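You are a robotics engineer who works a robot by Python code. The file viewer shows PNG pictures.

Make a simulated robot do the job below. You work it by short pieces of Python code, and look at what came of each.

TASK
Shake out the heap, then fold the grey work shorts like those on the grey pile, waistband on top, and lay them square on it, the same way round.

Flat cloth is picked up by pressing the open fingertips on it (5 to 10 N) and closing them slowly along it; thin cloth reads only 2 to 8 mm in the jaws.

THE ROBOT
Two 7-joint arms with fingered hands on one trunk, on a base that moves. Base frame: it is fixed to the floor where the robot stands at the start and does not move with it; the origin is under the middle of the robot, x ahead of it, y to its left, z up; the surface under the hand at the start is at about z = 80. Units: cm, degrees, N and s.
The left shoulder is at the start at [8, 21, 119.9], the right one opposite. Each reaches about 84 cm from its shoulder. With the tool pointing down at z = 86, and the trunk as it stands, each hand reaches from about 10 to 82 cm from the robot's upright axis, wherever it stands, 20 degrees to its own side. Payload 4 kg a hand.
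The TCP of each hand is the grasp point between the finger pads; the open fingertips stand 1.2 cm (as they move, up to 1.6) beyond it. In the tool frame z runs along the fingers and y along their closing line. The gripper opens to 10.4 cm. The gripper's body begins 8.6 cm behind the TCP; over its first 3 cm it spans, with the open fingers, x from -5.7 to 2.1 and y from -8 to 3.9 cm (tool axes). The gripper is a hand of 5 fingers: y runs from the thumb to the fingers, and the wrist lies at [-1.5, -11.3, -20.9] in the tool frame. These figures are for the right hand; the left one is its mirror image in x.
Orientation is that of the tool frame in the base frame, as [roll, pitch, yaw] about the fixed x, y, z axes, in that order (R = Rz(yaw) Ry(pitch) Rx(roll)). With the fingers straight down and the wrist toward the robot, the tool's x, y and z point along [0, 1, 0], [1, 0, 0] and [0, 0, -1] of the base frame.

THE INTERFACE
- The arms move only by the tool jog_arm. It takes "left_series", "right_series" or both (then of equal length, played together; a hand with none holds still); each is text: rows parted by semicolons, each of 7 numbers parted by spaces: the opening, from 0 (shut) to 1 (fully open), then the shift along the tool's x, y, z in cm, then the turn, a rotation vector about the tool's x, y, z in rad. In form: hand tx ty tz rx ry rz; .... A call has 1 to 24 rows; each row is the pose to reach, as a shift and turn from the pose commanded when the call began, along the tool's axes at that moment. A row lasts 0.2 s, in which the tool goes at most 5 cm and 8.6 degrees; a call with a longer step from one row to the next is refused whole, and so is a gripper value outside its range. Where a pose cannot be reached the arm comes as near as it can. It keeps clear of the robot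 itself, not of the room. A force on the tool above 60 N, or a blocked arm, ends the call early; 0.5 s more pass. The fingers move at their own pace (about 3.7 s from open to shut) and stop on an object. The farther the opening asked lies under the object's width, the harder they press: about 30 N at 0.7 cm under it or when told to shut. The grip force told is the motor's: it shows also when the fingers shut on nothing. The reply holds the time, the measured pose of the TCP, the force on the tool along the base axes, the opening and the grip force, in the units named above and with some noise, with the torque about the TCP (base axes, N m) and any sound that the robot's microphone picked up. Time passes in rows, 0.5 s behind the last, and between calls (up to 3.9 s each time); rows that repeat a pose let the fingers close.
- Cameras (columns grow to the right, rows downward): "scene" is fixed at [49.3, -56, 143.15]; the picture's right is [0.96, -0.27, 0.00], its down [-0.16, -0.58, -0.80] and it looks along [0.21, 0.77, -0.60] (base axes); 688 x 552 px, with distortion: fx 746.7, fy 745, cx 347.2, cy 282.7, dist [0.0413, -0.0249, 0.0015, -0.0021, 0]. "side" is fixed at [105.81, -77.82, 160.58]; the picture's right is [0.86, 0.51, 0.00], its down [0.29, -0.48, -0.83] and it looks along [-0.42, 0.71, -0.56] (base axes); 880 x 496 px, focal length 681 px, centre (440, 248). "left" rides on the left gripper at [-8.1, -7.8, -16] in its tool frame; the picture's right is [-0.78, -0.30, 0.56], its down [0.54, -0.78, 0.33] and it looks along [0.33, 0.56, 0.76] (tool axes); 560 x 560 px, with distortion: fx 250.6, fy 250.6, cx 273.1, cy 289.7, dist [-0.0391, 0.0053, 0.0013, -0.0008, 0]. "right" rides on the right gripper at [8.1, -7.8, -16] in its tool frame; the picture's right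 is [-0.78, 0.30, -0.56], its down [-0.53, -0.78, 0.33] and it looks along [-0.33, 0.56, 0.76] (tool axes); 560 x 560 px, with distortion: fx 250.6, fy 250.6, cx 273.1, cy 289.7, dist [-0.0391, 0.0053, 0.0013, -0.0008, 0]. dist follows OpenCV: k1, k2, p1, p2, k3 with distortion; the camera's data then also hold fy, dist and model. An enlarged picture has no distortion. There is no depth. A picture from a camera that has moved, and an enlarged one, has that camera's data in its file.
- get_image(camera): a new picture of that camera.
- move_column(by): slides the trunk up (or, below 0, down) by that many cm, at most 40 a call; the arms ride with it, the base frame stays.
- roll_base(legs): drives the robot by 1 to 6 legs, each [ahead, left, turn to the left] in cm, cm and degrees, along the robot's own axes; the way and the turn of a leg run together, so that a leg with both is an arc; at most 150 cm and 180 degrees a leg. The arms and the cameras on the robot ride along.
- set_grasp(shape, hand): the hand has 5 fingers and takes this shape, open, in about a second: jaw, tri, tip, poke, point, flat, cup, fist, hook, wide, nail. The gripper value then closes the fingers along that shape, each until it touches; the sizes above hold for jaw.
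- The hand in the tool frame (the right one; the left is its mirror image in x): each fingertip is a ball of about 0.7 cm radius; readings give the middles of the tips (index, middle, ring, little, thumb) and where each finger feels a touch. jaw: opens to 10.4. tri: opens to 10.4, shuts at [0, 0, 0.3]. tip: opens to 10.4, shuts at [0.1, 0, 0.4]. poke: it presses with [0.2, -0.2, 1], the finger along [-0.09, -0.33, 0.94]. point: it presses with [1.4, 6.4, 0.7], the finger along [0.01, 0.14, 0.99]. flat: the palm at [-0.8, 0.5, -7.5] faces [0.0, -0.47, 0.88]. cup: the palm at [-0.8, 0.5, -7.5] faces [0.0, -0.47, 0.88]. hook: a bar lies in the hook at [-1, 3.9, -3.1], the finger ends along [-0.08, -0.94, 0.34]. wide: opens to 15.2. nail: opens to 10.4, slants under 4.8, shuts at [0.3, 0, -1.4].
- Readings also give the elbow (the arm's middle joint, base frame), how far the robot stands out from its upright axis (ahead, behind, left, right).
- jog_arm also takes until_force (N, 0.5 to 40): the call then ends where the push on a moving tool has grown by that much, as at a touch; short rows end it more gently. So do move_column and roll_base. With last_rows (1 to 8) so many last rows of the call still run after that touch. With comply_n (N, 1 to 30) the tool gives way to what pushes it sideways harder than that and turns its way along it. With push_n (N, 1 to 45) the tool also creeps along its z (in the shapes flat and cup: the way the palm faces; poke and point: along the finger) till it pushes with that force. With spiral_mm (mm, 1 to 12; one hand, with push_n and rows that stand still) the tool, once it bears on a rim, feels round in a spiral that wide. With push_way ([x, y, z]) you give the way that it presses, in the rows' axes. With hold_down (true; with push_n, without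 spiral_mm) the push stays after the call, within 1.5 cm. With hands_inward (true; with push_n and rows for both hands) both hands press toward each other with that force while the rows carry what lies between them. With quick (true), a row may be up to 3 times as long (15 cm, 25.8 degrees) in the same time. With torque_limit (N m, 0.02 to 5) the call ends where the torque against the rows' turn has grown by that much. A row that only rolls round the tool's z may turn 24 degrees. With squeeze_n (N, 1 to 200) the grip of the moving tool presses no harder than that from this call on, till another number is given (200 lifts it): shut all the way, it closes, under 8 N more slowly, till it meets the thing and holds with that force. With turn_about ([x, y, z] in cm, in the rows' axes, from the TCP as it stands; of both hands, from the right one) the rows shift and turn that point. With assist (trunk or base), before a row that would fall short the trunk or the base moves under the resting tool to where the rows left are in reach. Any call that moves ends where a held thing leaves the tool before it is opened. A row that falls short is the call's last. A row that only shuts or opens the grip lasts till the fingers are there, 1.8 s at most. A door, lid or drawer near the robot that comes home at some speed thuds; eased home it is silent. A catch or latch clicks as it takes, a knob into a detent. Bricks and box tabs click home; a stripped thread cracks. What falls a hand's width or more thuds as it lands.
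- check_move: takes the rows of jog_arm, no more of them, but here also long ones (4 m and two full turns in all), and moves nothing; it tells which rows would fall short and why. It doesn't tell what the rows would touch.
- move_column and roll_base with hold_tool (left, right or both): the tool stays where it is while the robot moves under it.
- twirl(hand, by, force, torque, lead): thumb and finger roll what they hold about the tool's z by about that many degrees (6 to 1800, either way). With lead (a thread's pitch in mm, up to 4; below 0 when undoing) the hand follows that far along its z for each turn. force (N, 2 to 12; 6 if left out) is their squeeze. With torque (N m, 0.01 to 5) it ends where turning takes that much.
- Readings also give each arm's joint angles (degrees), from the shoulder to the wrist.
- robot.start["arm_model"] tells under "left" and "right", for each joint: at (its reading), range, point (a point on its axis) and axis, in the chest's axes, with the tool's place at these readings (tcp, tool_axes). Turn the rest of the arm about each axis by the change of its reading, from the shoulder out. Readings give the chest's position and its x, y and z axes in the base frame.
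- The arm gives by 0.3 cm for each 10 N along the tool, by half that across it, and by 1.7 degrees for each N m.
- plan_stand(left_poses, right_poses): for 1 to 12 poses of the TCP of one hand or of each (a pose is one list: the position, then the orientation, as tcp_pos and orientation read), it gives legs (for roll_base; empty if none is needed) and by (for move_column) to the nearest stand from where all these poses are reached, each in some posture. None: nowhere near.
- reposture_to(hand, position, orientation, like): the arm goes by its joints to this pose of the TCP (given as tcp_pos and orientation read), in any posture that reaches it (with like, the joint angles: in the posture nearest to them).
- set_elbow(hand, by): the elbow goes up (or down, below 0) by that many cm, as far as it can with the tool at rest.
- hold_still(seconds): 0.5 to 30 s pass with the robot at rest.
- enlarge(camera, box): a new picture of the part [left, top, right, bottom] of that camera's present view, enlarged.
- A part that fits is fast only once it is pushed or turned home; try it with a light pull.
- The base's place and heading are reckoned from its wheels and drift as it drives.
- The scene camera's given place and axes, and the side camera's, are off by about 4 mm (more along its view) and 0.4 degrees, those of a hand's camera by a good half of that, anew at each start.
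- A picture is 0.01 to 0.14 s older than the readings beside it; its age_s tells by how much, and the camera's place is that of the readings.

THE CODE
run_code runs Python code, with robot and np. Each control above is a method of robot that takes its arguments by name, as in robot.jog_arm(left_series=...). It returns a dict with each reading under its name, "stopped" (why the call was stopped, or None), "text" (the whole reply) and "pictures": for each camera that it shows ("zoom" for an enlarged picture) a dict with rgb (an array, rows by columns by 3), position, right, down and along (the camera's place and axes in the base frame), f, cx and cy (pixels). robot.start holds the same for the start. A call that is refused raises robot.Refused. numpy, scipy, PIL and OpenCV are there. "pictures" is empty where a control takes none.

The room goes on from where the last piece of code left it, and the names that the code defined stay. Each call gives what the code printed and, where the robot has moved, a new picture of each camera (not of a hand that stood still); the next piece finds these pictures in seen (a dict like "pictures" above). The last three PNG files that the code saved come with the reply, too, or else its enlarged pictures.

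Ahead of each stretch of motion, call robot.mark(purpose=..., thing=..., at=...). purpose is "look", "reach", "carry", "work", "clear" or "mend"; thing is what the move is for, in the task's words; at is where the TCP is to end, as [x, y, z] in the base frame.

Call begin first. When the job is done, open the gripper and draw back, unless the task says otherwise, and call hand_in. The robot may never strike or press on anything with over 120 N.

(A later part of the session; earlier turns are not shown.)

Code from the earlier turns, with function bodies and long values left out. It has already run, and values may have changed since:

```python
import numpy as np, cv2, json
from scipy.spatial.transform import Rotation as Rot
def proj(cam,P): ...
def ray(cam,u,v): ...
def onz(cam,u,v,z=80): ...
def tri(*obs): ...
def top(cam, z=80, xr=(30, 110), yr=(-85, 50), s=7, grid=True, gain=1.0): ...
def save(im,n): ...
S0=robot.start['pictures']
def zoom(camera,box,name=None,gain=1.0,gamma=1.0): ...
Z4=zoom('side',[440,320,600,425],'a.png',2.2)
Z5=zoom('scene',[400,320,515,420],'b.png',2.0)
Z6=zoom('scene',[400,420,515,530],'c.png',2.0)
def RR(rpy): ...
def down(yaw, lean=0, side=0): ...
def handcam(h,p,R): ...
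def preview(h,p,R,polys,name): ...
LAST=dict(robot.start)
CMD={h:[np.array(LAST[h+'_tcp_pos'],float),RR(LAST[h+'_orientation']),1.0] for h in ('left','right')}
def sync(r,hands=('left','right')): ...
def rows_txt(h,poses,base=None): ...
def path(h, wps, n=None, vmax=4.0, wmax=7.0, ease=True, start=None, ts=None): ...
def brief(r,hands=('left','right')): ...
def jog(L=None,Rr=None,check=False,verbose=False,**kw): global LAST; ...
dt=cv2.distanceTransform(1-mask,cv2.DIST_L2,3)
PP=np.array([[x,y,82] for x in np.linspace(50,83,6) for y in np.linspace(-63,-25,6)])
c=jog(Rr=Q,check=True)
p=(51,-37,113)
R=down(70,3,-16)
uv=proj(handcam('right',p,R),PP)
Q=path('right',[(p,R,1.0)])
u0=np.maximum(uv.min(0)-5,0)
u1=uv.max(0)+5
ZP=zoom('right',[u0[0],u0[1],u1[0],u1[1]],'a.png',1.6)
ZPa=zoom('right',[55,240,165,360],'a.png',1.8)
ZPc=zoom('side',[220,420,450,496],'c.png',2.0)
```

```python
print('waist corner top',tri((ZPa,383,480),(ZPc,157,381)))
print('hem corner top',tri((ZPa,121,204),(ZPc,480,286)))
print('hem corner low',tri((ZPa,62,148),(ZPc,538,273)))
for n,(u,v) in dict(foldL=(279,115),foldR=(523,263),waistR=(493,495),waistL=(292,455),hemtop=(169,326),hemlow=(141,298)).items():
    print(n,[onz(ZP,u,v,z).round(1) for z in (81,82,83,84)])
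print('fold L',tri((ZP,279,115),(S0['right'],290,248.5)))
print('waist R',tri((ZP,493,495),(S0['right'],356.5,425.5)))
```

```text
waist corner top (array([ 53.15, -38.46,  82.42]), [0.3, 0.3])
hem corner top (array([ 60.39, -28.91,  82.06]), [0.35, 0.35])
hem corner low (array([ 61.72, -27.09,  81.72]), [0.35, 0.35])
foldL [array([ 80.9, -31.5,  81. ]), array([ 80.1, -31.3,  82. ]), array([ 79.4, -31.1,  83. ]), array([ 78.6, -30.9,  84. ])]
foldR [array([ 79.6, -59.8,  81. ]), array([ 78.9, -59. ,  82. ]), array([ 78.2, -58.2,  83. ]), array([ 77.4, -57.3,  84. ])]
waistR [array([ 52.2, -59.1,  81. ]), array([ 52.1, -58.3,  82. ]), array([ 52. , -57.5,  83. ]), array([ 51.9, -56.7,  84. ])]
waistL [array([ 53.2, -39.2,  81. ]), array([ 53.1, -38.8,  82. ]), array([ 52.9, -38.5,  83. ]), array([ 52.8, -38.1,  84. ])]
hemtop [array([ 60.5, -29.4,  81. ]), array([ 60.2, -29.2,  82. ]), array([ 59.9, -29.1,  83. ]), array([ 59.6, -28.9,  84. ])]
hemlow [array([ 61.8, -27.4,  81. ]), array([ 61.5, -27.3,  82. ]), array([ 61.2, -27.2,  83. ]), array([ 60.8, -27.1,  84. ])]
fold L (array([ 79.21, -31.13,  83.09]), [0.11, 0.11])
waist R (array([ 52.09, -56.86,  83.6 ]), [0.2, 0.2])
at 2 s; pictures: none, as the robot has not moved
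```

```python
def tri_curve(c1,pts1,c2,poly2):
    poly2=np.array(poly2,float); dense=np.vstack([np.linspace(poly2[i],poly2[i+1],30) for i in range(len(poly2)-1)])
    out=[]
    for u,v in pts1:
        res=[]
        for q in dense:
            o1,d1=ray(c1,u,v);o2,d2=ray(c2,*q);n=np.cross(d1,d2);n/=np.linalg.norm(n)
            res.append((o2-o1)@n)
        out.append(np.array(res))
    return dense,out
o1,d1=ray(Z4,575,279);o2,d2=ray(Z5,441,429);n=np.cross(d1,d2);n/=np.linalg.norm(n);off=(o2-o1)@n;print(off)
for name,p1,p2 in [('overhang',[(412,235),(460,220),(510,200),(560,175),(606,140)],[(328,500),(333,430),(328,320),(310,235)]),
                   ('B side',[(575,279),(615,240),(633,180),(622,137)],[(441,429),(415,350),(380,285),(318,226)])]:
    dense,out=tri_curve(Z4,p1,Z5,p2)
    for (u,v),res in zip(p1,out):
        i=np.argmin(abs(res-off)); print(name,tri((Z4,u,v),(Z5,*dense[i])))
print('B top',onz(Z4,470,250,80),onz(Z5,335,465,80))
for name,p1,p2 in [('A top',[(290,462),(340,440),(382,405),(391,350),(385,290),(360,245)],[(438,367),(457,340),(464,280),(450,215),(405,140),(378,60),(372,35)]),
                   ('leg edge',[(140,420),(160,355),(190,270),(240,170)],[(250,478),(238,350),(222,220),(205,120),(180,10)])]:
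    o1,d1=ray(Z4,290,462);o2,d2=ray(Z6,438,367);n=np.cross(d1,d2);n/=np.linalg.norm(n);off2=(o2-o1)@n
    dense,out=tri_curve(Z4,p1,Z6,p2)
    for (u,v),res in zip(p1,out):
        i=np.argmin(abs(res-off2)); print(name,tri((Z4,u,v),(Z6,*dense[i])))
from scipy.optimize import least_squares
AM=robot.start['arm_model']
def fk(h,q):
    m=AM[h];R=np.eye(3);t=np.zeros(3);pts=[]
    for i in range(7):
        a=np.array(m['axis'][i]);p=np.array(m['point'][i]);pts.append(R@p+t)
        Ri=Rot.from_rotvec(a/np.linalg.norm(a)*np.radians(q[i]-m['at'][i])).as_matrix()
        t=R@(p-Ri@p)+t;R=R@Ri
    return R@np.array(m['tcp'])+t,R@np.array(m['tool_axes']).T,np.array(pts)
def ik(h,p,R,base=(0,0,0,119.9),q0=None,w=0.002):
    Rb=Rot.from_euler('z',base[2],degrees=True);o=np.array([base[0],base[1],base[3]])
    pl=Rb.inv().apply(np.array(p,float)-o);Rl=(Rb.inv()*R).as_matrix()
    rg=np.array(AM[h]['range'],float);q0=np.clip(np.array(AM[h]['at'] if q0 is None else q0,float),rg[:,0]+.1,rg[:,1]-.1)
    def f(q):
        P,M,_=fk(h,q);return np.concatenate([P-pl,20*Rot.from_matrix(M@Rl.T).as_rotvec(),w*(q-q0)])
    s=least_squares(f,q0,bounds=(rg[:,0],rg[:,1]),max_nfev=60)
    P,M,pts=fk(h,s.x)
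    return s.x,np.linalg.norm(s.fun[:6]),Rb.apply(pts)+o
print(fk('right',LAST['right_joint angles'])[0]+np.array(LAST['chest position']),LAST['right_tcp_pos'])
print(np.linalg.norm(np.diff(np.array(AM['left']['point'])[[1,3,5]],axis=0),axis=1))
print(LAST['text'])
```

```text
0.44918000083303994
overhang (array([75.64, -4.39, 83.1 ]), [0.23, 0.23])
overhang (array([76.56, -2.46, 82.64]), [0.23, 0.23])
overhang (array([77.46, -0.24, 82.17]), [0.24, 0.24])
overhang (array([78.31,  2.18, 81.8 ]), [0.22, 0.22])
overhang (array([78.96,  4.61, 81.59]), [0.42, 0.42])
B side (array([80.16, -0.35, 79.87]), [0.22, 0.22])
B side (array([80.59,  2.2 , 79.8 ]), [0.22, 0.22])
B side (array([80.11,  4.86, 80.24]), [0.23, 0.23])
B side (array([79.35,  5.1 , 81.43]), [0.49, 0.49])
B top [76.45771163 -0.75279882 80.        ] [77.43220367 -1.1430688  80.        ]
A top (array([ 75.22, -12.27,  79.19]), [0.31, 0.31])
A top (array([ 76.33, -10.88,  79.54]), [0.31, 0.31])
A top (array([76.87, -8.87, 79.6 ]), [0.32, 0.32])
A top (array([76.39, -7.27, 80.52]), [0.3, 0.3])
A top (array([75.8 , -6.79, 82.58]), [0.31, 0.31])
A top (array([75.06, -7.67, 84.75]), [0.54, 0.54])
leg edge (array([ 70.4 , -13.74,  79.88]), [0.3, 0.3])
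leg edge (array([ 70.47, -12.58,  81.9 ]), [0.3, 0.3])
leg edge (array([ 70.55, -10.81,  84.28]), [0.31, 0.31])
leg edge (array([70.73, -7.81, 86.37]), [0.32, 0.32])
[ 50.70069811 -37.03392515 113.29562803] [51.02, -37.08, 112.98]
[30.06943631 30.06363584]
time_s: 2.0
left_tcp_pos: [56.99, 16.14, 110.18]
left_orientation: [-179.9, -0.1, 90.1]
left_ft_force: [0.5, 0.2, -1.8]
left_ft_torque: [-0.06, -0.09, -0.02]
left_finger_gap: 10.38
left_grasp_force: 0.0
left_shape: jaw
left_fingertips: [[-0.63, 5.75, 0.34], [1.07, 5.88, 0.48], [2.79, 5.92, 0.0], [4.26, 5.74, -1.92], [0.0, -5.93, 0.24]]
left_joint angles: [-4.8, 61.4, -0.4, 91.1, -3.1, -115.6, 2.9]
left_elbow: [33.3, 18.9, 103.7]
right_tcp_pos: [51.02, -37.08, 112.98]
right_orientation: [177.0, 16.2, 69.2]
right_ft_force: [-0.7, 0.7, -2.5]
right_ft_torque: [-0.47, -0.18, -0.09]
right_finger_gap: 10.35
right_grasp_force: 0.0
right_shape: jaw
right_fingertips: [[0.6, 5.83, 0.28], [-1.07, 5.92, 0.36], [-2.82, 5.87, 0.0], [-4.33, 5.69, -1.86], [0.0, -5.85, 0.16]]
right_joint angles: [49.3, 76.9, -46.1, 99.1, 32.8, -115.4, 26.7]
right_elbow: [25.8, -43.9, 111.7]
right joints allow a turn about the tool's z of: [30.0, -110.0]
trunk travel left (down, up): [-57.4, 26.6]
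robot x, y, heading: [0.14, -0.17, 0.2]
stands out: [65.0, 27.0, 28.0, 52.0]
chest position: [0.34, -0.09, 119.84]
chest axes: [[1.0, 0.0, -0.003], [0.0, 1.0, 0.0008], [0.003, -0.0008, 1.0]]
at 2 s; pictures: none, as the robot has not moved
```

```python
def t(h,p,R,base,q0=None):
    q,e,pts=ik(h,p,R,base,q0); print(h,p,base,'err %.2f'%e,q.round(0),'elbow',pts[3].round(0)); return q
for b in [(18,2,0,120),(20,4,0,120),(22,6,0,120),(24,10,0,120)]:
    t('left',(79.7,0.7,80.5),down(5),b); t('right',(75.5,-10.3,80.5),down(90),b)
print('hang')
for b in [(22,6,0,120),(22,6,0,140)]:
  for x in (55,62,70,80):
    for lean in (30,55):
        t('left',(x,24,132),down(90,lean),b)
print('lay')
for b in [(22,6,0,120),(22,6,0,110),(26,6,0,115)]:
    for lean in (0,20,40): t('left',(103,27,81),down(90,lean),b)
```

```text
left (79.7, 0.7, 80.5) (18, 2, 0, 120) err 0.01 [-14.  63.  14.  18.  25. -74. -85.] elbow [ 51.  17. 105.]
right (75.5, -10.3, 80.5) (18, 2, 0, 120) err 0.00 [  5.  26. -22.  80.  -2. -69.  18.] elbow [ 37. -21.  92.]
left (79.7, 0.7, 80.5) (20, 4, 0, 120) err 0.00 [-16.  57.  10.  28.  28. -76. -80.] elbow [ 51.  18. 102.]
right (75.5, -10.3, 80.5) (20, 4, 0, 120) err 0.00 [  8.  21. -21.  86.  -1. -70.  14.] elbow [ 37. -19.  91.]
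left (79.7, 0.7, 80.5) (22, 6, 0, 120) err 0.00 [-19.  53.   7.  36.  30. -77. -75.] elbow [ 51.  20. 100.]
right (75.5, -10.3, 80.5) (22, 6, 0, 120) err 0.00 [ 10.  17. -20.  91.  -0. -70.  10.] elbow [ 36. -17.  91.]
left (79.7, 0.7, 80.5) (24, 10, 0, 120) err 0.00 [-23.  51.   5.  38.  30. -75. -70.] elbow [ 52.  22. 100.]
right (75.5, -10.3, 80.5) (24, 10, 0, 120) err 0.00 [ 15.  13. -16.  95.   3. -71.   2.] elbow [ 36. -13.  90.]
hang
left (55, 24, 132) (22, 6, 0, 120) err 0.00 [ -64.  110.   10.  123.  -90. -115.  -60.] elbow [ 42.   1. 129.]
left (55, 24, 132) (22, 6, 0, 120) err 0.00 [ -59.  100.    3.  144.  -71. -115.  -59.] elbow [ 45.   1. 123.]
left (62, 24, 132) (22, 6, 0, 120) err 0.00 [ -51.  103.   21.  118.  -69. -115.  -50.] elbow [ 48.   4. 125.]
left (62, 24, 132) (22, 6, 0, 120) err 0.00 [ -36.   82.   14.  139.  -36. -115.  -35.] elbow [ 53.   9. 114.]
left (70, 24, 132) (22, 6, 0, 120) err 0.00 [ -34.   92.   23.  109.  -44. -115.  -33.] elbow [ 54.  10. 119.]
left (70, 24, 132) (22, 6, 0, 120) err 0.00 [  -3.   67.   -2.  129.   -4. -104.    1.] elbow [ 56.  26. 106.]
left (80, 24, 132) (22, 6, 0, 120) err 0.00 [  -3.   83.   -0.   92.   -3. -108.    0.] elbow [ 59.  26. 114.]
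left (80, 24, 132) (22, 6, 0, 120) err 0.00 [ -2.  63.  -1. 111.  -3. -83.   1.] elbow [ 55.  26. 105.]
left (55, 24, 132) (22, 6, 0, 140) err 4.09 [ -60.   72.   30.  147.  -68. -115.  -53.] elbow [ 43.   2. 129.]
left (55, 24, 132) (22, 6, 0, 140) err 4.84 [ -71.  -56.    3.  147. -100.  -72.   93.] elbow [ 21.  51. 125.]
left (62, 24, 132) (22, 6, 0, 140) err 0.19 [ -25.   38.   17.  147.  -16. -115.  -12.] elbow [ 45.  19. 115.]
left (62, 24, 132) (22, 6, 0, 140) err 2.45 [-17. -22.   4. 147. -28. -32.  25.] elbow [ 17.  31. 113.]
left (70, 24, 132) (22, 6, 0, 140) err 0.00 [  -4.   36.   -1.  132.   -4. -102.    1.] elbow [ 46.  26. 115.]
left (70, 24, 132) (22, 6, 0, 140) err 0.00 [ -5.   3.  -1. 138.  -7. -50.   4.] elbow [ 29.  27. 110.]
left (80, 24, 132) (22, 6, 0, 140) err 0.00 [ -3.  42.  -0. 112.  -3. -87.   1.] elbow [ 48.  26. 117.]
left (80, 24, 132) (22, 6, 0, 140) err 0.00 [ -3.  19.  -0. 118.  -5. -46.   3.] elbow [ 38.  27. 111.]
lay
left (103, 27, 81) (22, 6, 0, 120) err 3.68 [  1.  71.   1.   2.  -0. -30.  -1.] elbow [ 57.  28. 108.]
left (103, 27, 81) (22, 6, 0, 120) err 0.28 [  1.  66.   4.   2.   3. -11.  -7.] elbow [ 56.  28. 106.]
left (103, 27, 81) (22, 6, 0, 120) err 0.01 [ 2. 55. -2.  9. -4. 13.  6.] elbow [ 53.  28. 101.]
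left (103, 27, 81) (22, 6, 0, 110) err 1.91 [  1.  81.   1.   2.  -1. -42.  -1.] elbow [ 59.  28. 103.]
left (103, 27, 81) (22, 6, 0, 110) err 0.00 [  1.  62.   2.  29.   1. -34.  -3.] elbow [55. 27. 94.]
left (103, 27, 81) (22, 6, 0, 110) err 0.00 [  4.  49.  -5.  40.   5. -11.  -1.] elbow [51. 29. 89.]
left (103, 27, 81) (26, 6, 0, 115) err 0.01 [  1.  72.   2.   9.  -0. -45.  -2.] elbow [ 62.  28. 104.]
left (103, 27, 81) (26, 6, 0, 115) err 0.00 [  1.  50.   1.  42.   2. -34.  -4.] elbow [55. 27. 94.]
left (103, 27, 81) (26, 6, 0, 115) err 0.00 [ 5. 39. -7. 46.  3. -8.  1.] elbow [51. 29. 90.]
at 2 s; pictures: none, as the robot has not moved
```

```python
robot.mark(purpose='reach',thing='waistband of the grey work shorts',at=[76,-10.3,90])
r=robot.roll_base(legs=[[20,5,0]]); LAST=r; sync(r); brief(r); print(r['robot x, y, heading'],r['chest position'])
QL=path('left',[((81,1,90),down(5),0.55)])
QR=path('right',[((76.3,-10.5,89),down(90),0.55)],n=len(QL))
print(len(QL))
c=jog(QL,QR,check=True)
```

```text
t 4.5 stopped: None
  left [76.91, 21.06, 110.2] [-179.9, -0.1, 90.1] F [0.3, 0.1, -1.3] gap 10.38 grip 0.0 q [-4.8, 61.3, -0.3, 91.3, -3.1, -115.6, 2.8]
  right [70.93, -32.14, 113.0] [177.0, 16.0, 69.3] F [-3.3, -0.4, -2.6] gap 10.35 grip 0.1 q [49.3, 76.9, -45.9, 99.3, 32.9, -115.6, 26.7]
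[19.93, 4.88, -0.1] [20.32, 4.78, 119.84]
16
every row is in reach
left fingertips at the last pose, as now bent (base frame): [[80.8, -4.8, 89.8], [82.5, -4.7, 89.7], [84.2, -4.7, 90.1], [85.7, -4.2, 92.0], [80.4, 6.9, 89.9]]
right fingertips at the last pose, as now bent (base frame): [[82.0, -9.8, 88.8], [82.1, -11.5, 88.7], [82.1, -13.2, 89.1], [81.9, -14.7, 91.0], [70.3, -10.4, 88.9]]
at 4 s; pictures: scene, right, left, side
```

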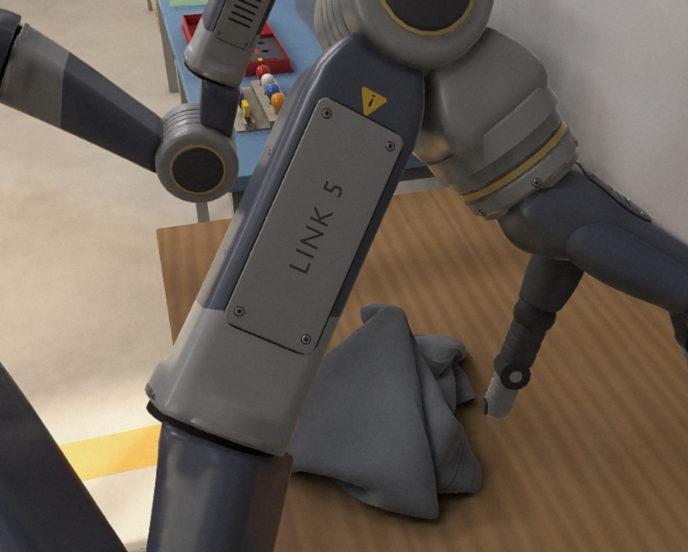

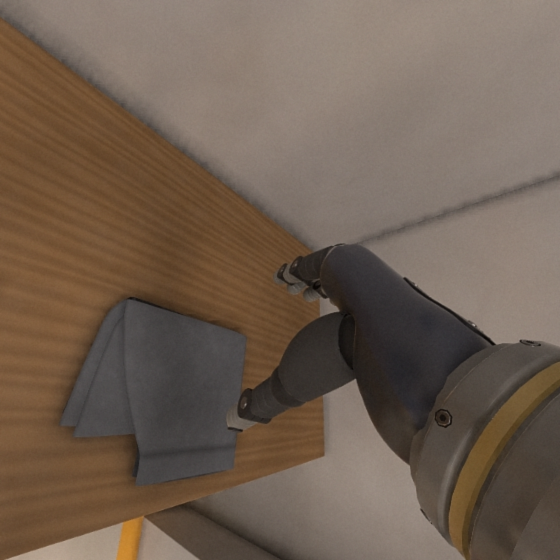

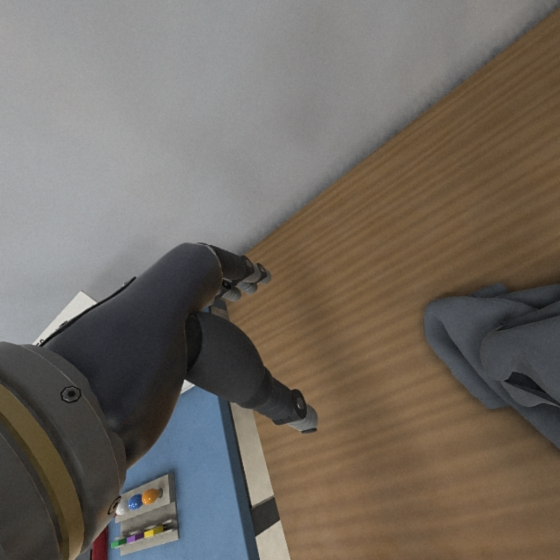

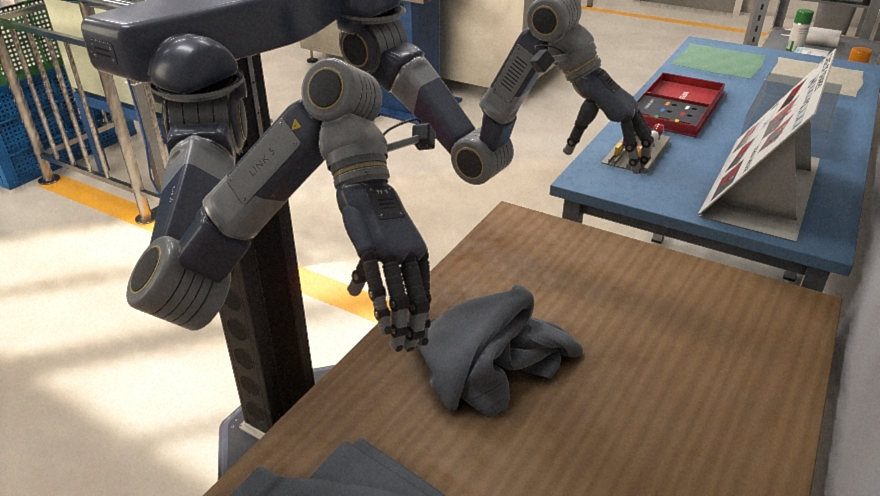

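```python
ZP2=zoom('right',[50,285,260,495])
save(top(ZP2,83,(45,90),(-68,-20),18,gain=1.6),'a.png')
ZL=zoom('left',[415,270,560,440],'b.png',1.7)
r=jog(QL,QR)
Z7=zoom('side',[450,280,630,425],'c.png',2.0)
print(r['left_fingertips'],r['right_fingertips'])
```

```text
t 8.9 stopped: None
  left [80.92, 1.08, 90.09] [179.9, 0.2, 5.2] F [0.1, 0.0, -1.2] gap 5.79 grip 0.1 q [-13.0, 62.1, -3.1, 37.9, 37.4, -86.2, -67.9]
  right [76.26, -10.45, 89.11] [-179.8, 0.1, 89.6] F [1.0, -1.2, -1.4] gap 5.67 grip 0.1 q [40.2, 54.5, -75.9, 93.6, 28.4, -77.0, 44.8]
[[-0.57, 3.56, 0.37], [1.07, 3.45, 0.39], [2.66, 3.62, -0.04], [4.27, 3.76, -1.13], [0.01, -3.63, 0.28]] [[0.5, 3.53, 0.39], [-1.07, 3.63, 0.3], [-2.76, 3.74, 0.01], [-4.23, 3.47, -1.0], [0.02, -3.69, 0.29]]
at 9 s; pictures: scene, right, left, side, a.png, b.png, c.png
```

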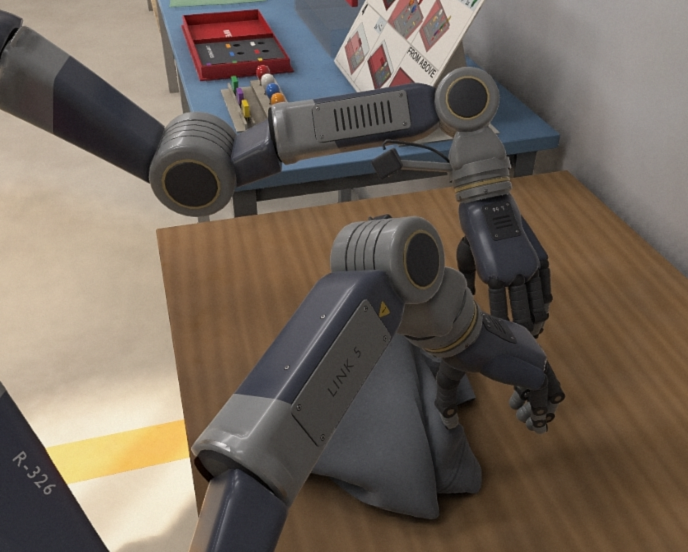

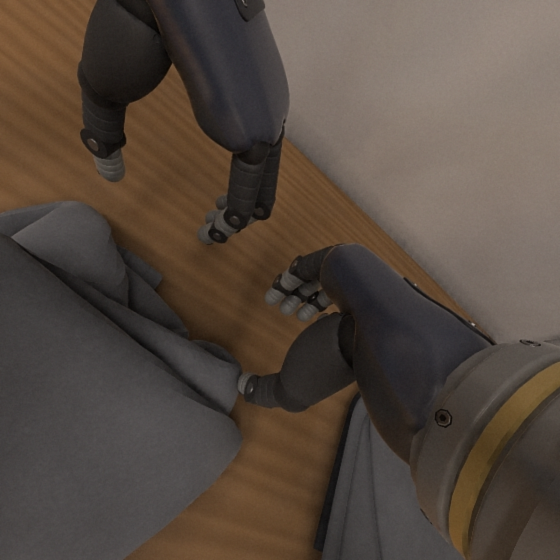

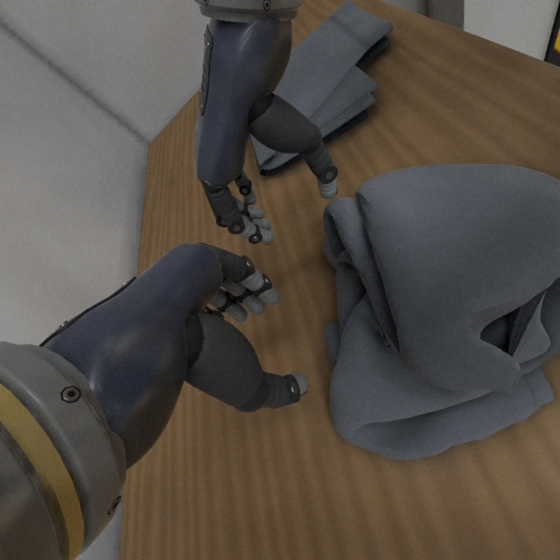

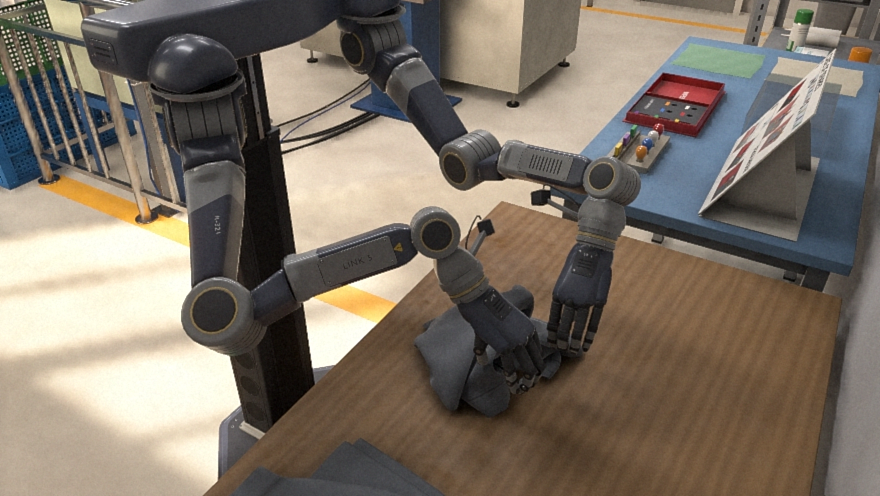

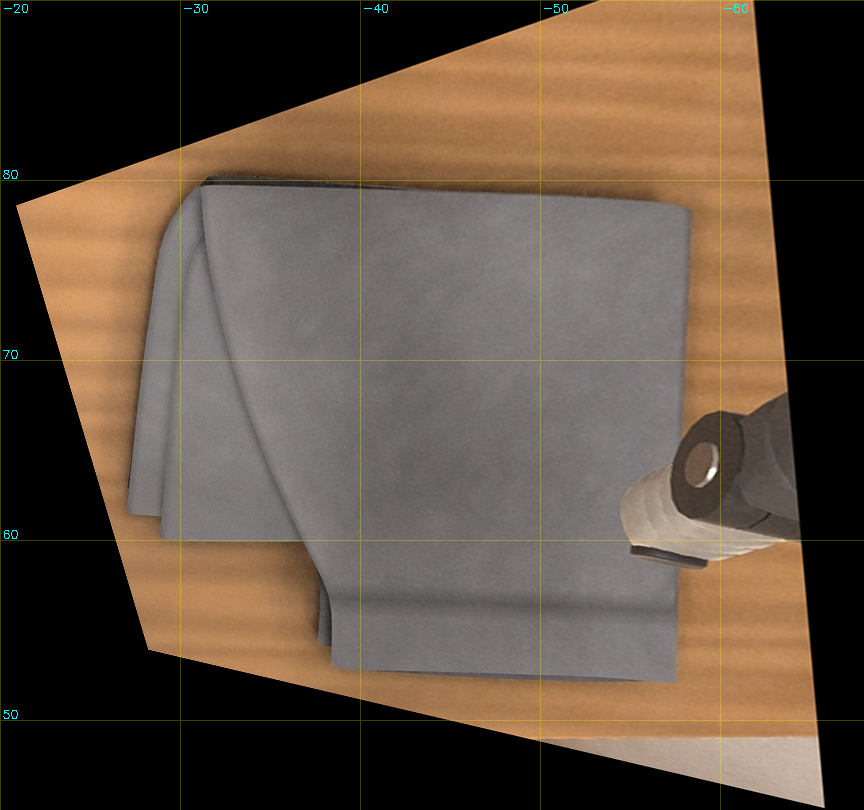

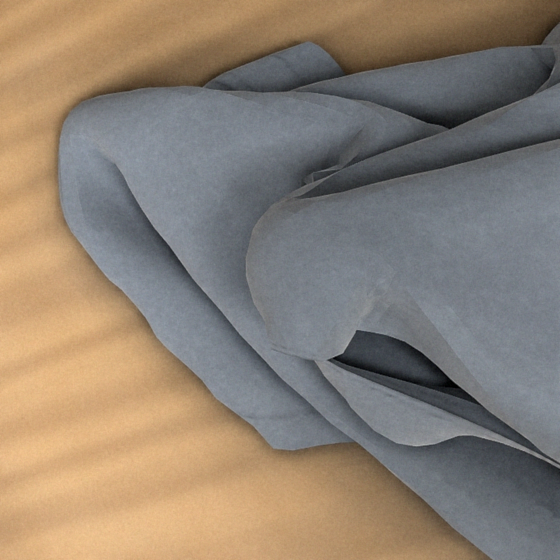

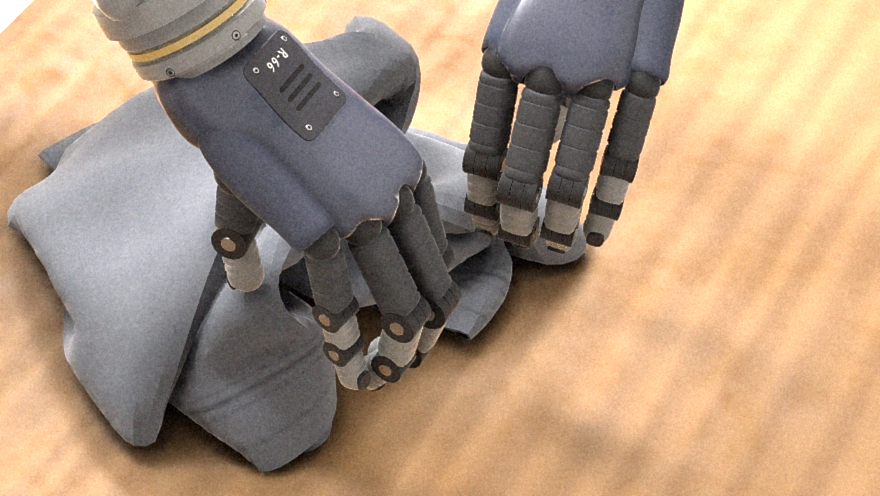

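```python
ZL2=zoom('left',[280,170,440,400],'a.png',1.9)
ZR2=zoom('right',[90,220,280,430],'b.png',2.2)
print(ZL2['rgb'].shape)
```

```text
(560, 560, 3)
at 9 s; pictures: a.png, b.png
```

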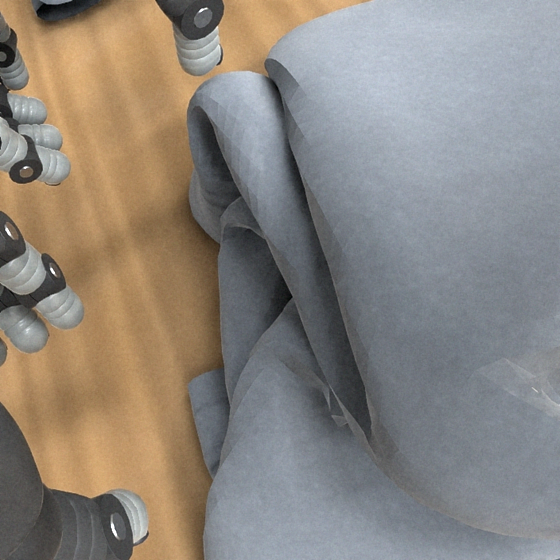

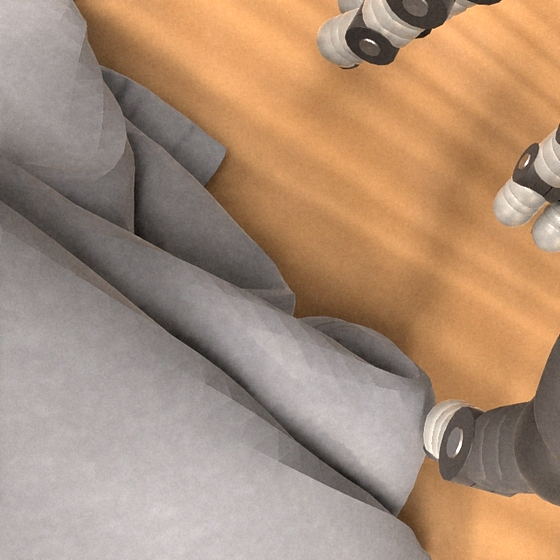

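```python
print('B corner',tri((ZL2,190,380),(ZR2,225,147),(ZL,313,41)))
print('mid tip',tri((ZL2,222,228),(ZR2,293,297)))
print('table corner',tri((S0['left'],251,487),(S0['scene'],157,229)))
for nm,c in (('ZL2',ZL2),('ZR2',ZR2),('ZL',ZL)):
    print(nm,proj(c,np.array([[80.16,-0.35,79.87],[75.64,-4.39,83.1],[76.87,-8.87,79.6],[75.22,-12.27,79.2],[78.3,2.2,81.8],[80.1,4.86,80.2]])).round(0).tolist())
def tipsW(h,r=None):
    r=r or LAST; return RR(r[h+'_orientation']).apply(r[h+'_fingertips'])+np.array(r[h+'_tcp_pos'])
print(tipsW('right'),proj(ZL2,tipsW('right')).round(0),proj(ZR2,tipsW('left')).round(0),proj(Z7,tipsW('right')).round(0))
```

```text
B corner (array([79.77, -1.41, 81.32]), [0.02, 0.01, 0.0])
mid tip (array([75.22, -5.81, 84.14]), [0.09, 0.09])
table corner (array([46.92, 48.81, 78.24]), [0.09, 0.09])
ZL2 [[203.0, 411.0], [236.0, 269.0], [205.0, 235.0], [214.0, 175.0], [248.0, 443.0], [245.0, 527.0]]
ZR2 [[197.0, 138.0], [253.0, 270.0], [348.0, 318.0], [399.0, 393.0], [104.0, 115.0], [59.0, 54.0]]
ZL [[277.0, 58.0], [489.0, 64.0], [559.0, 11.0], [700.0, -2.0], [254.0, 106.0], [164.0, 113.0]]
[[ 79.79201687  -9.9753493   88.70680833]
 [ 79.88136851 -11.5458525   88.79919874]
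 [ 79.98058264 -13.23607829  89.09176217]
 [ 79.70386622 -14.70241553  90.10526258]
 [ 72.56923639 -10.40471641  88.83284779]] [[ 56. 163.]
 [ 46. 138.]
 [ 33. 110.]
 [ 18.  73.]
 [200.  52.]] [[ 342.   34.]
 [ 359.   -6.]
 [ 387.  -46.]
 [ 422.  -98.]
 [  88. -144.]] [[388. 332.]
 [374. 354.]
 [360. 376.]
 [339. 378.]
 [234. 275.]]
at 9 s; pictures: none, as the robot has not moved
```

```python
RL=down(3,0,-4);
robot.mark(purpose='reach',thing='waistband ends of the grey work shorts',at=[79.2,-1.4,82.2])
QL=path('left',[((80.4,-1.2,84.2),RL,0.55),((79.2,-1.4,82.2),RL,0.55)],n=7)
QR=path('right',[((76.3,-11.4,85),down(90),0.55),((75.9,-11.5,82.3),down(90),0.55)],n=7)
c=jog(QL,QR,check=True)
if 'every row is in reach' in c['text']:
    r=jog(QL,QR)
    ZL2=zoom('left',[220,220,400,430],'a.png',1.9)
    ZR2=zoom('right',[170,240,350,440],'b.png',2.2)
    Z7=zoom('side',[450,310,610,425],'c.png',2.0)
```

```text
every row is in reach
left fingertips at the last pose, as now bent (base frame): [[78.7, -5.0, 81.9], [80.4, -4.8, 81.8], [82.0, -4.8, 82.1], [83.7, -4.9, 83.2], [78.9, 2.3, 82.0]]
right fingertips at the last pose, as now bent (base frame): [[79.4, -10.8, 82.0], [79.5, -12.5, 82.0], [79.6, -14.1, 82.4], [79.3, -15.6, 83.4], [72.2, -11.4, 82.1]]
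t 10.7 stopped: None
  left [79.17, -1.34, 82.28] [179.9, 3.8, 3.2] F [1.1, -2.0, -0.1] gap 5.79 grip 0.1 q [-15.9, 61.3, -2.2, 24.0, 38.9, -77.1, -74.7]
  right [75.86, -11.44, 82.36] [-179.8, 0.1, 89.6] F [-0.4, 0.1, 0.9] gap 5.67 grip 0.0 q [44.3, 47.3, -81.8, 89.1, 22.2, -67.5, 43.7]
at 11 s; pictures: scene, right, left, side, a.png, b.png, c.png
```

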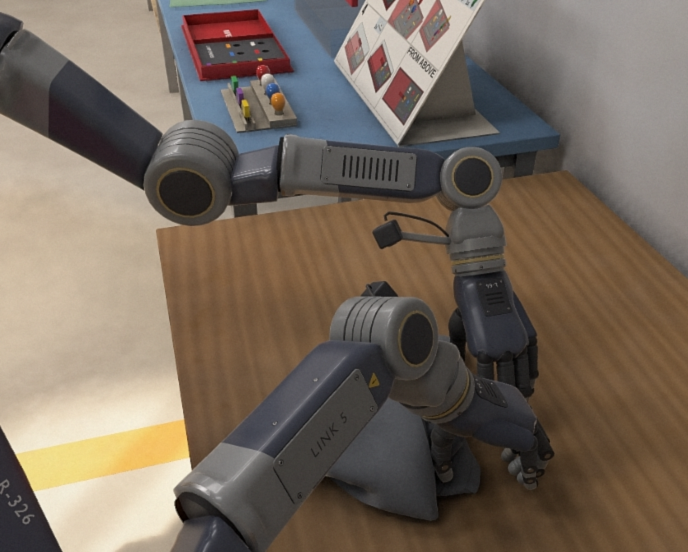

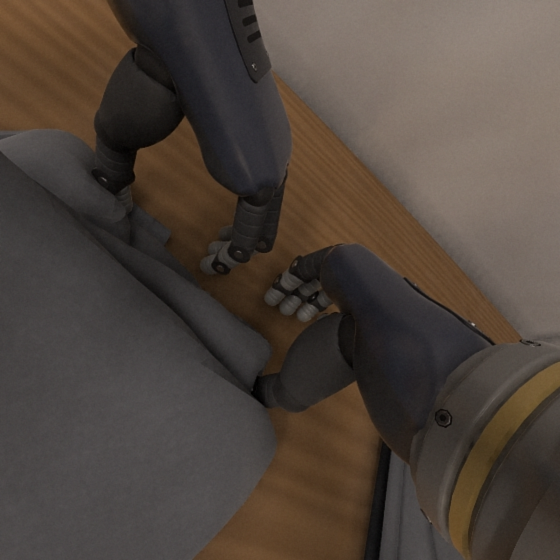

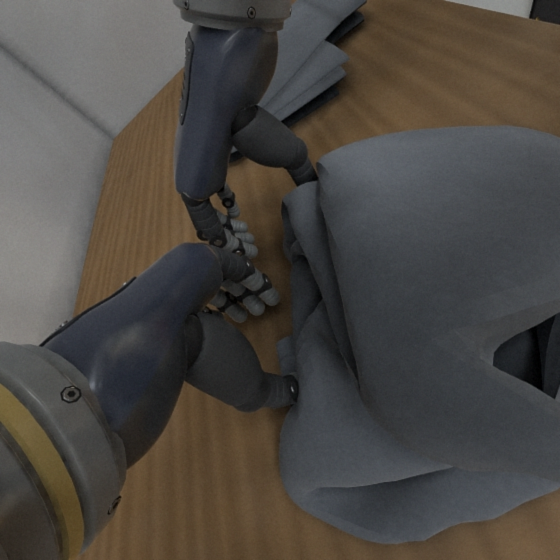

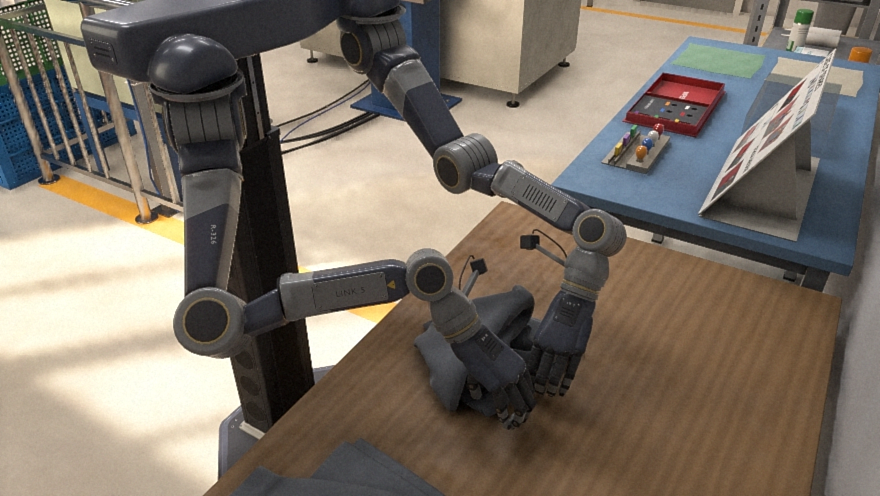

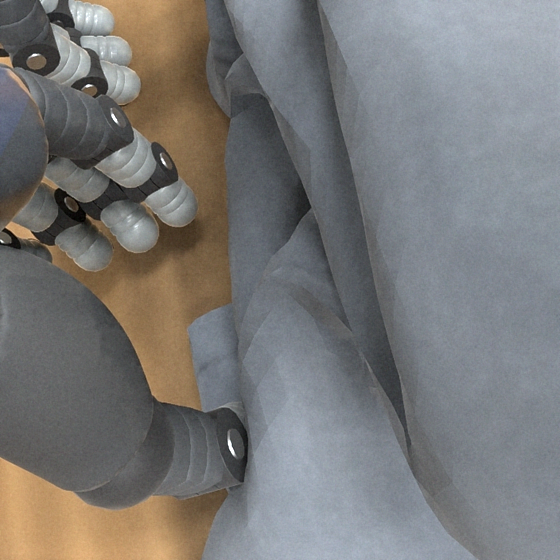

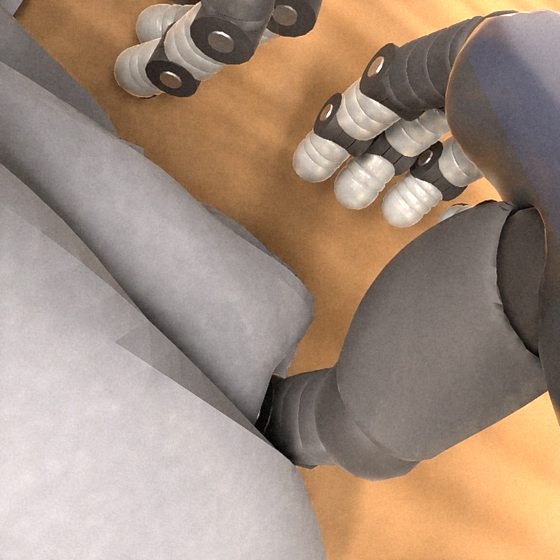

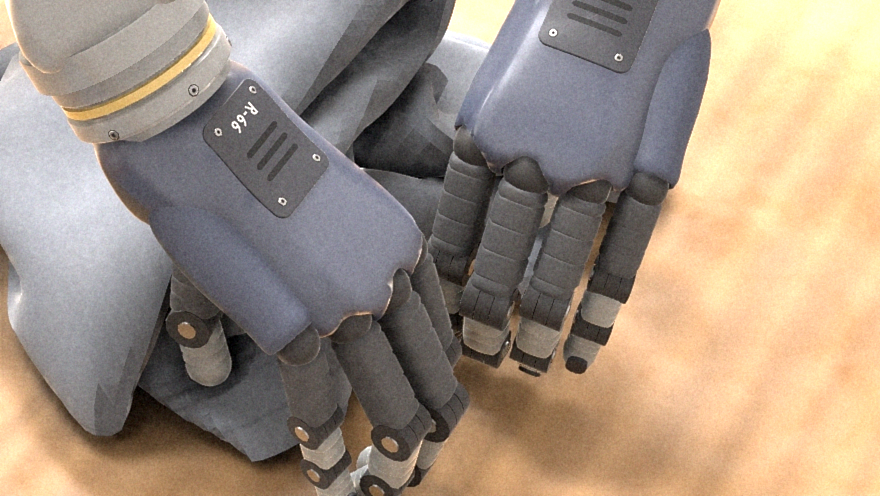

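```python
def pinch_rows(h,shift,npress=7,nclose=14,nhold=2,dx=0.0):
    # shift: along tool y while closing
    p,R,g=CMD[h]; Q=[(p,R,g)]*npress
    for i in range(1,nclose+1):
        f=i/nclose; Q.append((p+R.apply([dx*f,shift*f,0]),R,g*(1-f)))
    return Q+[Q[-1]]*nhold
robot.mark(purpose='reach',thing='waistband ends of the grey work shorts',at=[79.2,0.4,81.2])
r=jog(pinch_rows('left',-1.8),pinch_rows('right',-1.8),push_n=6,verbose=True)
ZL2=zoom('left',[220,220,400,430],'a.png',1.9)
ZR2=zoom('right',[170,240,350,440],'b.png',2.2)
Z7=zoom('side',[450,310,610,425],'c.png',2.0)
```

```text
time_s: 15.8
left_tcp_pos: [79.06, 0.31, 81.04]
left_orientation: [179.5, 3.5, 3.2]
left_ft_force: [0.0, 0.0, 6.7]
left_mean force: [-0.05, -0.93, 6.11]
left_ft_torque: [0.0, -0.25, -0.31]
left_finger_gap: 0.3
left_grasp_force: 30.1
left_shape: jaw
left_fingertips: [[-1.33, 0.52, 0.26], [1.13, 0.87, 0.21], [2.71, 0.44, -0.03], [4.21, 0.56, -1.16], [-0.06, 0.59, -0.28]]
left_touch: [[-1.04, 0.73, 1.12], [1.53, 0.59, 1.0], -, -, -]
left_joint angles: [-14.2, 59.4, -1.9, 24.8, 39.2, -77.0, -77.1]
left_elbow: [52.0, 19.9, 102.9]
right_tcp_pos: [74.0, -11.31, 81.19]
right_orientation: [179.8, 0.0, 90.2]
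right_ft_force: [-2.4, 1.2, 8.9]
right_mean force: [-1.15, 2.25, 6.18]
right_ft_torque: [-0.24, 0.12, 0.0]
right_finger_gap: 0.66
right_grasp_force: 30.3
right_shape: jaw
right_fingertips: [[0.28, 1.3, 0.37], [-1.33, 1.32, 0.34], [-2.66, 0.74, 0.0], [-4.27, 0.73, -1.26], [-0.48, 0.55, -0.45]]
right_touch: [-, [-0.82, 1.32, 1.21], -, -, -]
right_joint angles: [47.9, 43.8, -84.5, 91.7, 19.2, -66.6, 43.3]
right_elbow: [40.3, -32.8, 98.1]
left joints allow a turn about the tool's z of: [10.0, -140.0]
right joints allow a turn about the tool's z of: [160.0, -160.0]
trunk travel left (down, up): [-57.4, 26.6]
robot x, y, heading: [19.92, 4.88, -0.1]
stands out: [66.0, 27.0, 29.0, 45.0]
chest position: [20.12, 4.81, 119.85]
chest axes: [[1.0, 0.0006, -0.0012], [-0.0006, 1.0, 0.0004], [0.0012, -0.0004, 1.0]]
at 16 s; pictures: scene, right, left, side, a.png, b.png, c.png
```

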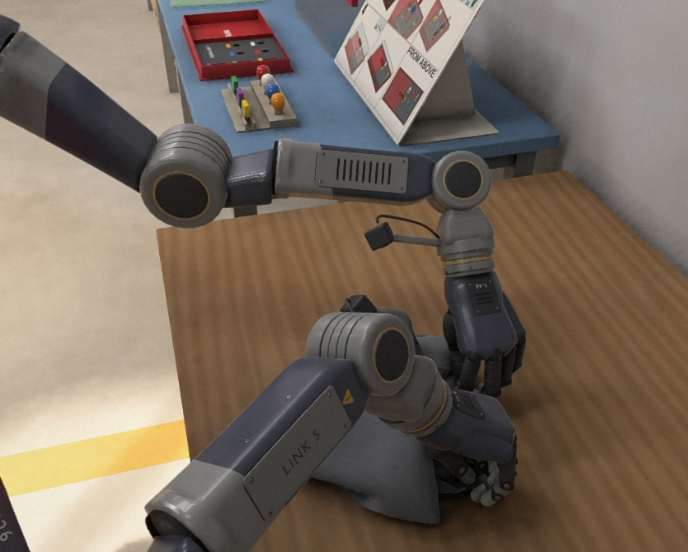

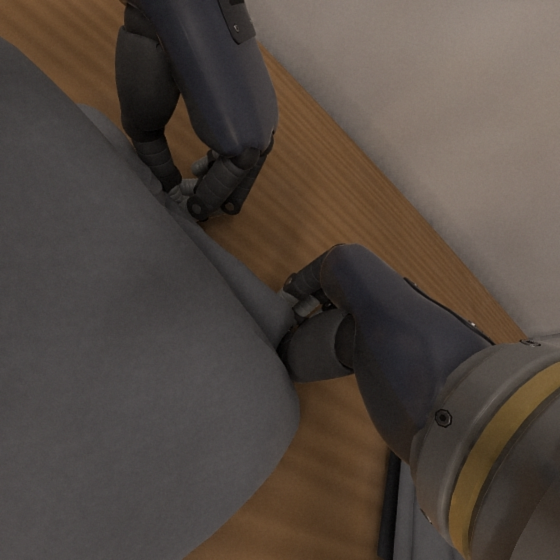

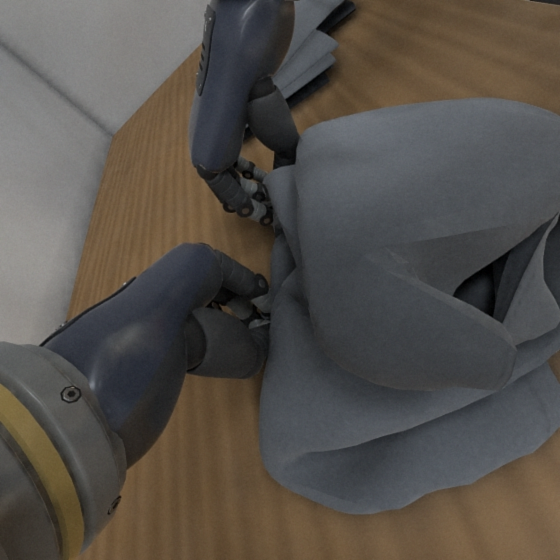

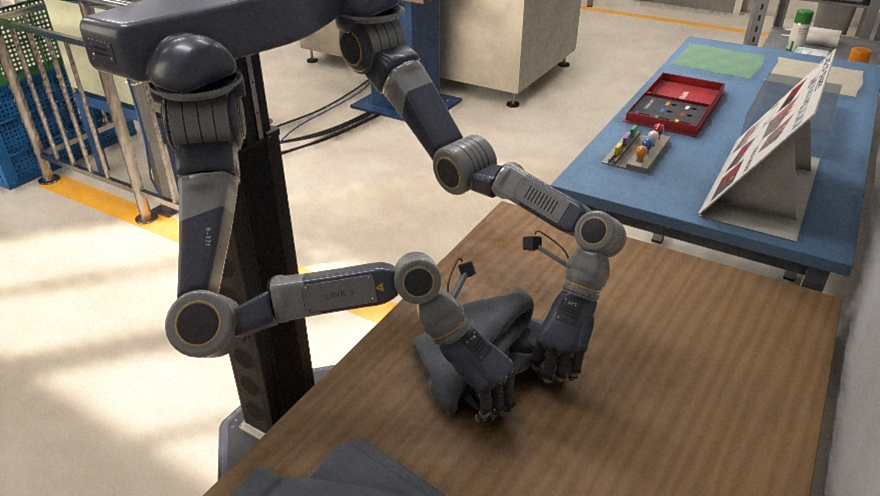

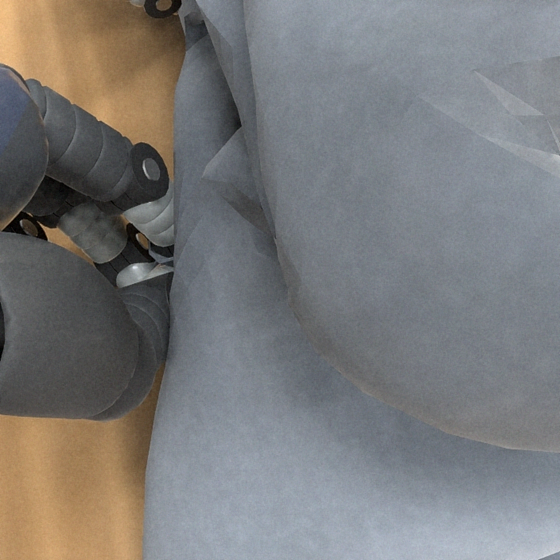

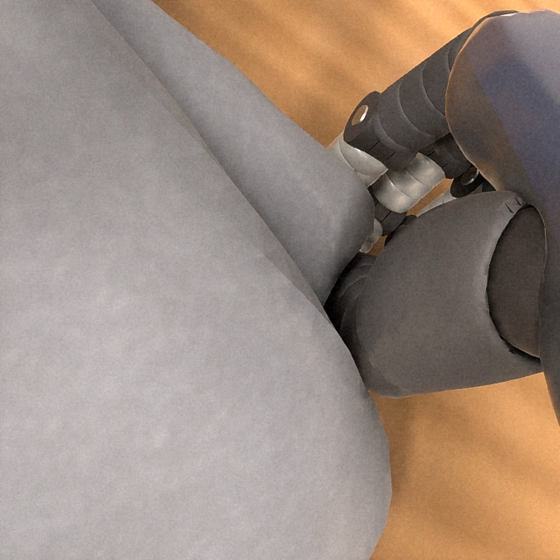

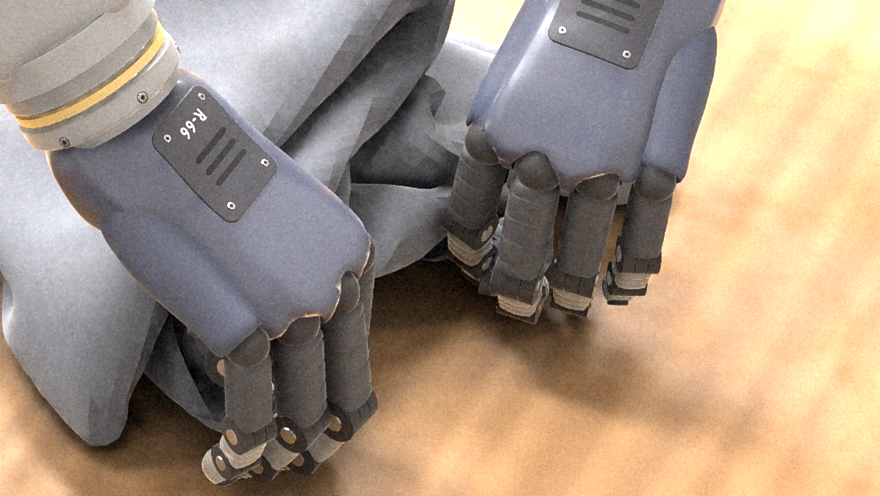

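```python
robot.mark(purpose='work',thing='grey work shorts (lift to shake out)',at=[82,7,100])
QL=path('left',[((80.5,0.5,86),down(15),0),((82,7,100),down(65,10),0)],n=14)
QR=path('right',[((76.5,-12,86),down(90),0),((81,-13,100),down(90,10),0)],n=14)
c=jog(QL,QR,check=True)
if 'every row is in reach' in c['text']:
    r=jog(QL,QR)
    print(r['left_fingertips'],r['right_fingertips'],r.get('left_touch'),r.get('right_touch'))
    Z7=zoom('side',[400,170,680,425],'c.png',2.0)
```

```text
every row is in reach
left fingertips at the last pose, as now bent (base frame): [[82.2, 5.9, 99.3], [83.4, 7.7, 99.4], [83.5, 9.3, 99.6], [84.1, 10.7, 100.8], [82.7, 6.8, 99.9]]
right fingertips at the last pose, as now bent (base frame): [[82.4, -12.7, 99.4], [82.6, -14.4, 99.3], [81.8, -15.8, 99.7], [81.7, -17.4, 100.9], [81.5, -13.6, 100.1]]
t 19.3 stopped: None
  left [82.09, 7.04, 99.51] [170.8, -0.2, 64.8] F [1.8, -1.1, -1.3] gap 0.21 grip 30.0 q [-15.0, 47.4, -0.5, 81.8, 7.3, -83.2, -7.6]
  right [81.08, -13.2, 99.6] [170.3, 0.2, 89.7] F [-1.1, -0.5, -0.7] gap 0.33 grip 30.1 q [39.6, 64.2, -66.4, 93.8, 32.3, -77.3, 40.6]
[[-0.67, 0.59, 0.27], [1.35, 1.01, 0.35], [2.69, 0.27, 0.01], [4.19, 0.53, -1.23], [0.26, 0.73, -0.24]] [[0.88, 1.05, 0.42], [-1.25, 1.51, 0.45], [-2.71, 0.44, -0.1], [-4.27, 0.63, -1.25], [-0.39, 0.56, -0.37]] None None
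at 20 s; pictures: scene, right, left, side, c.png
```

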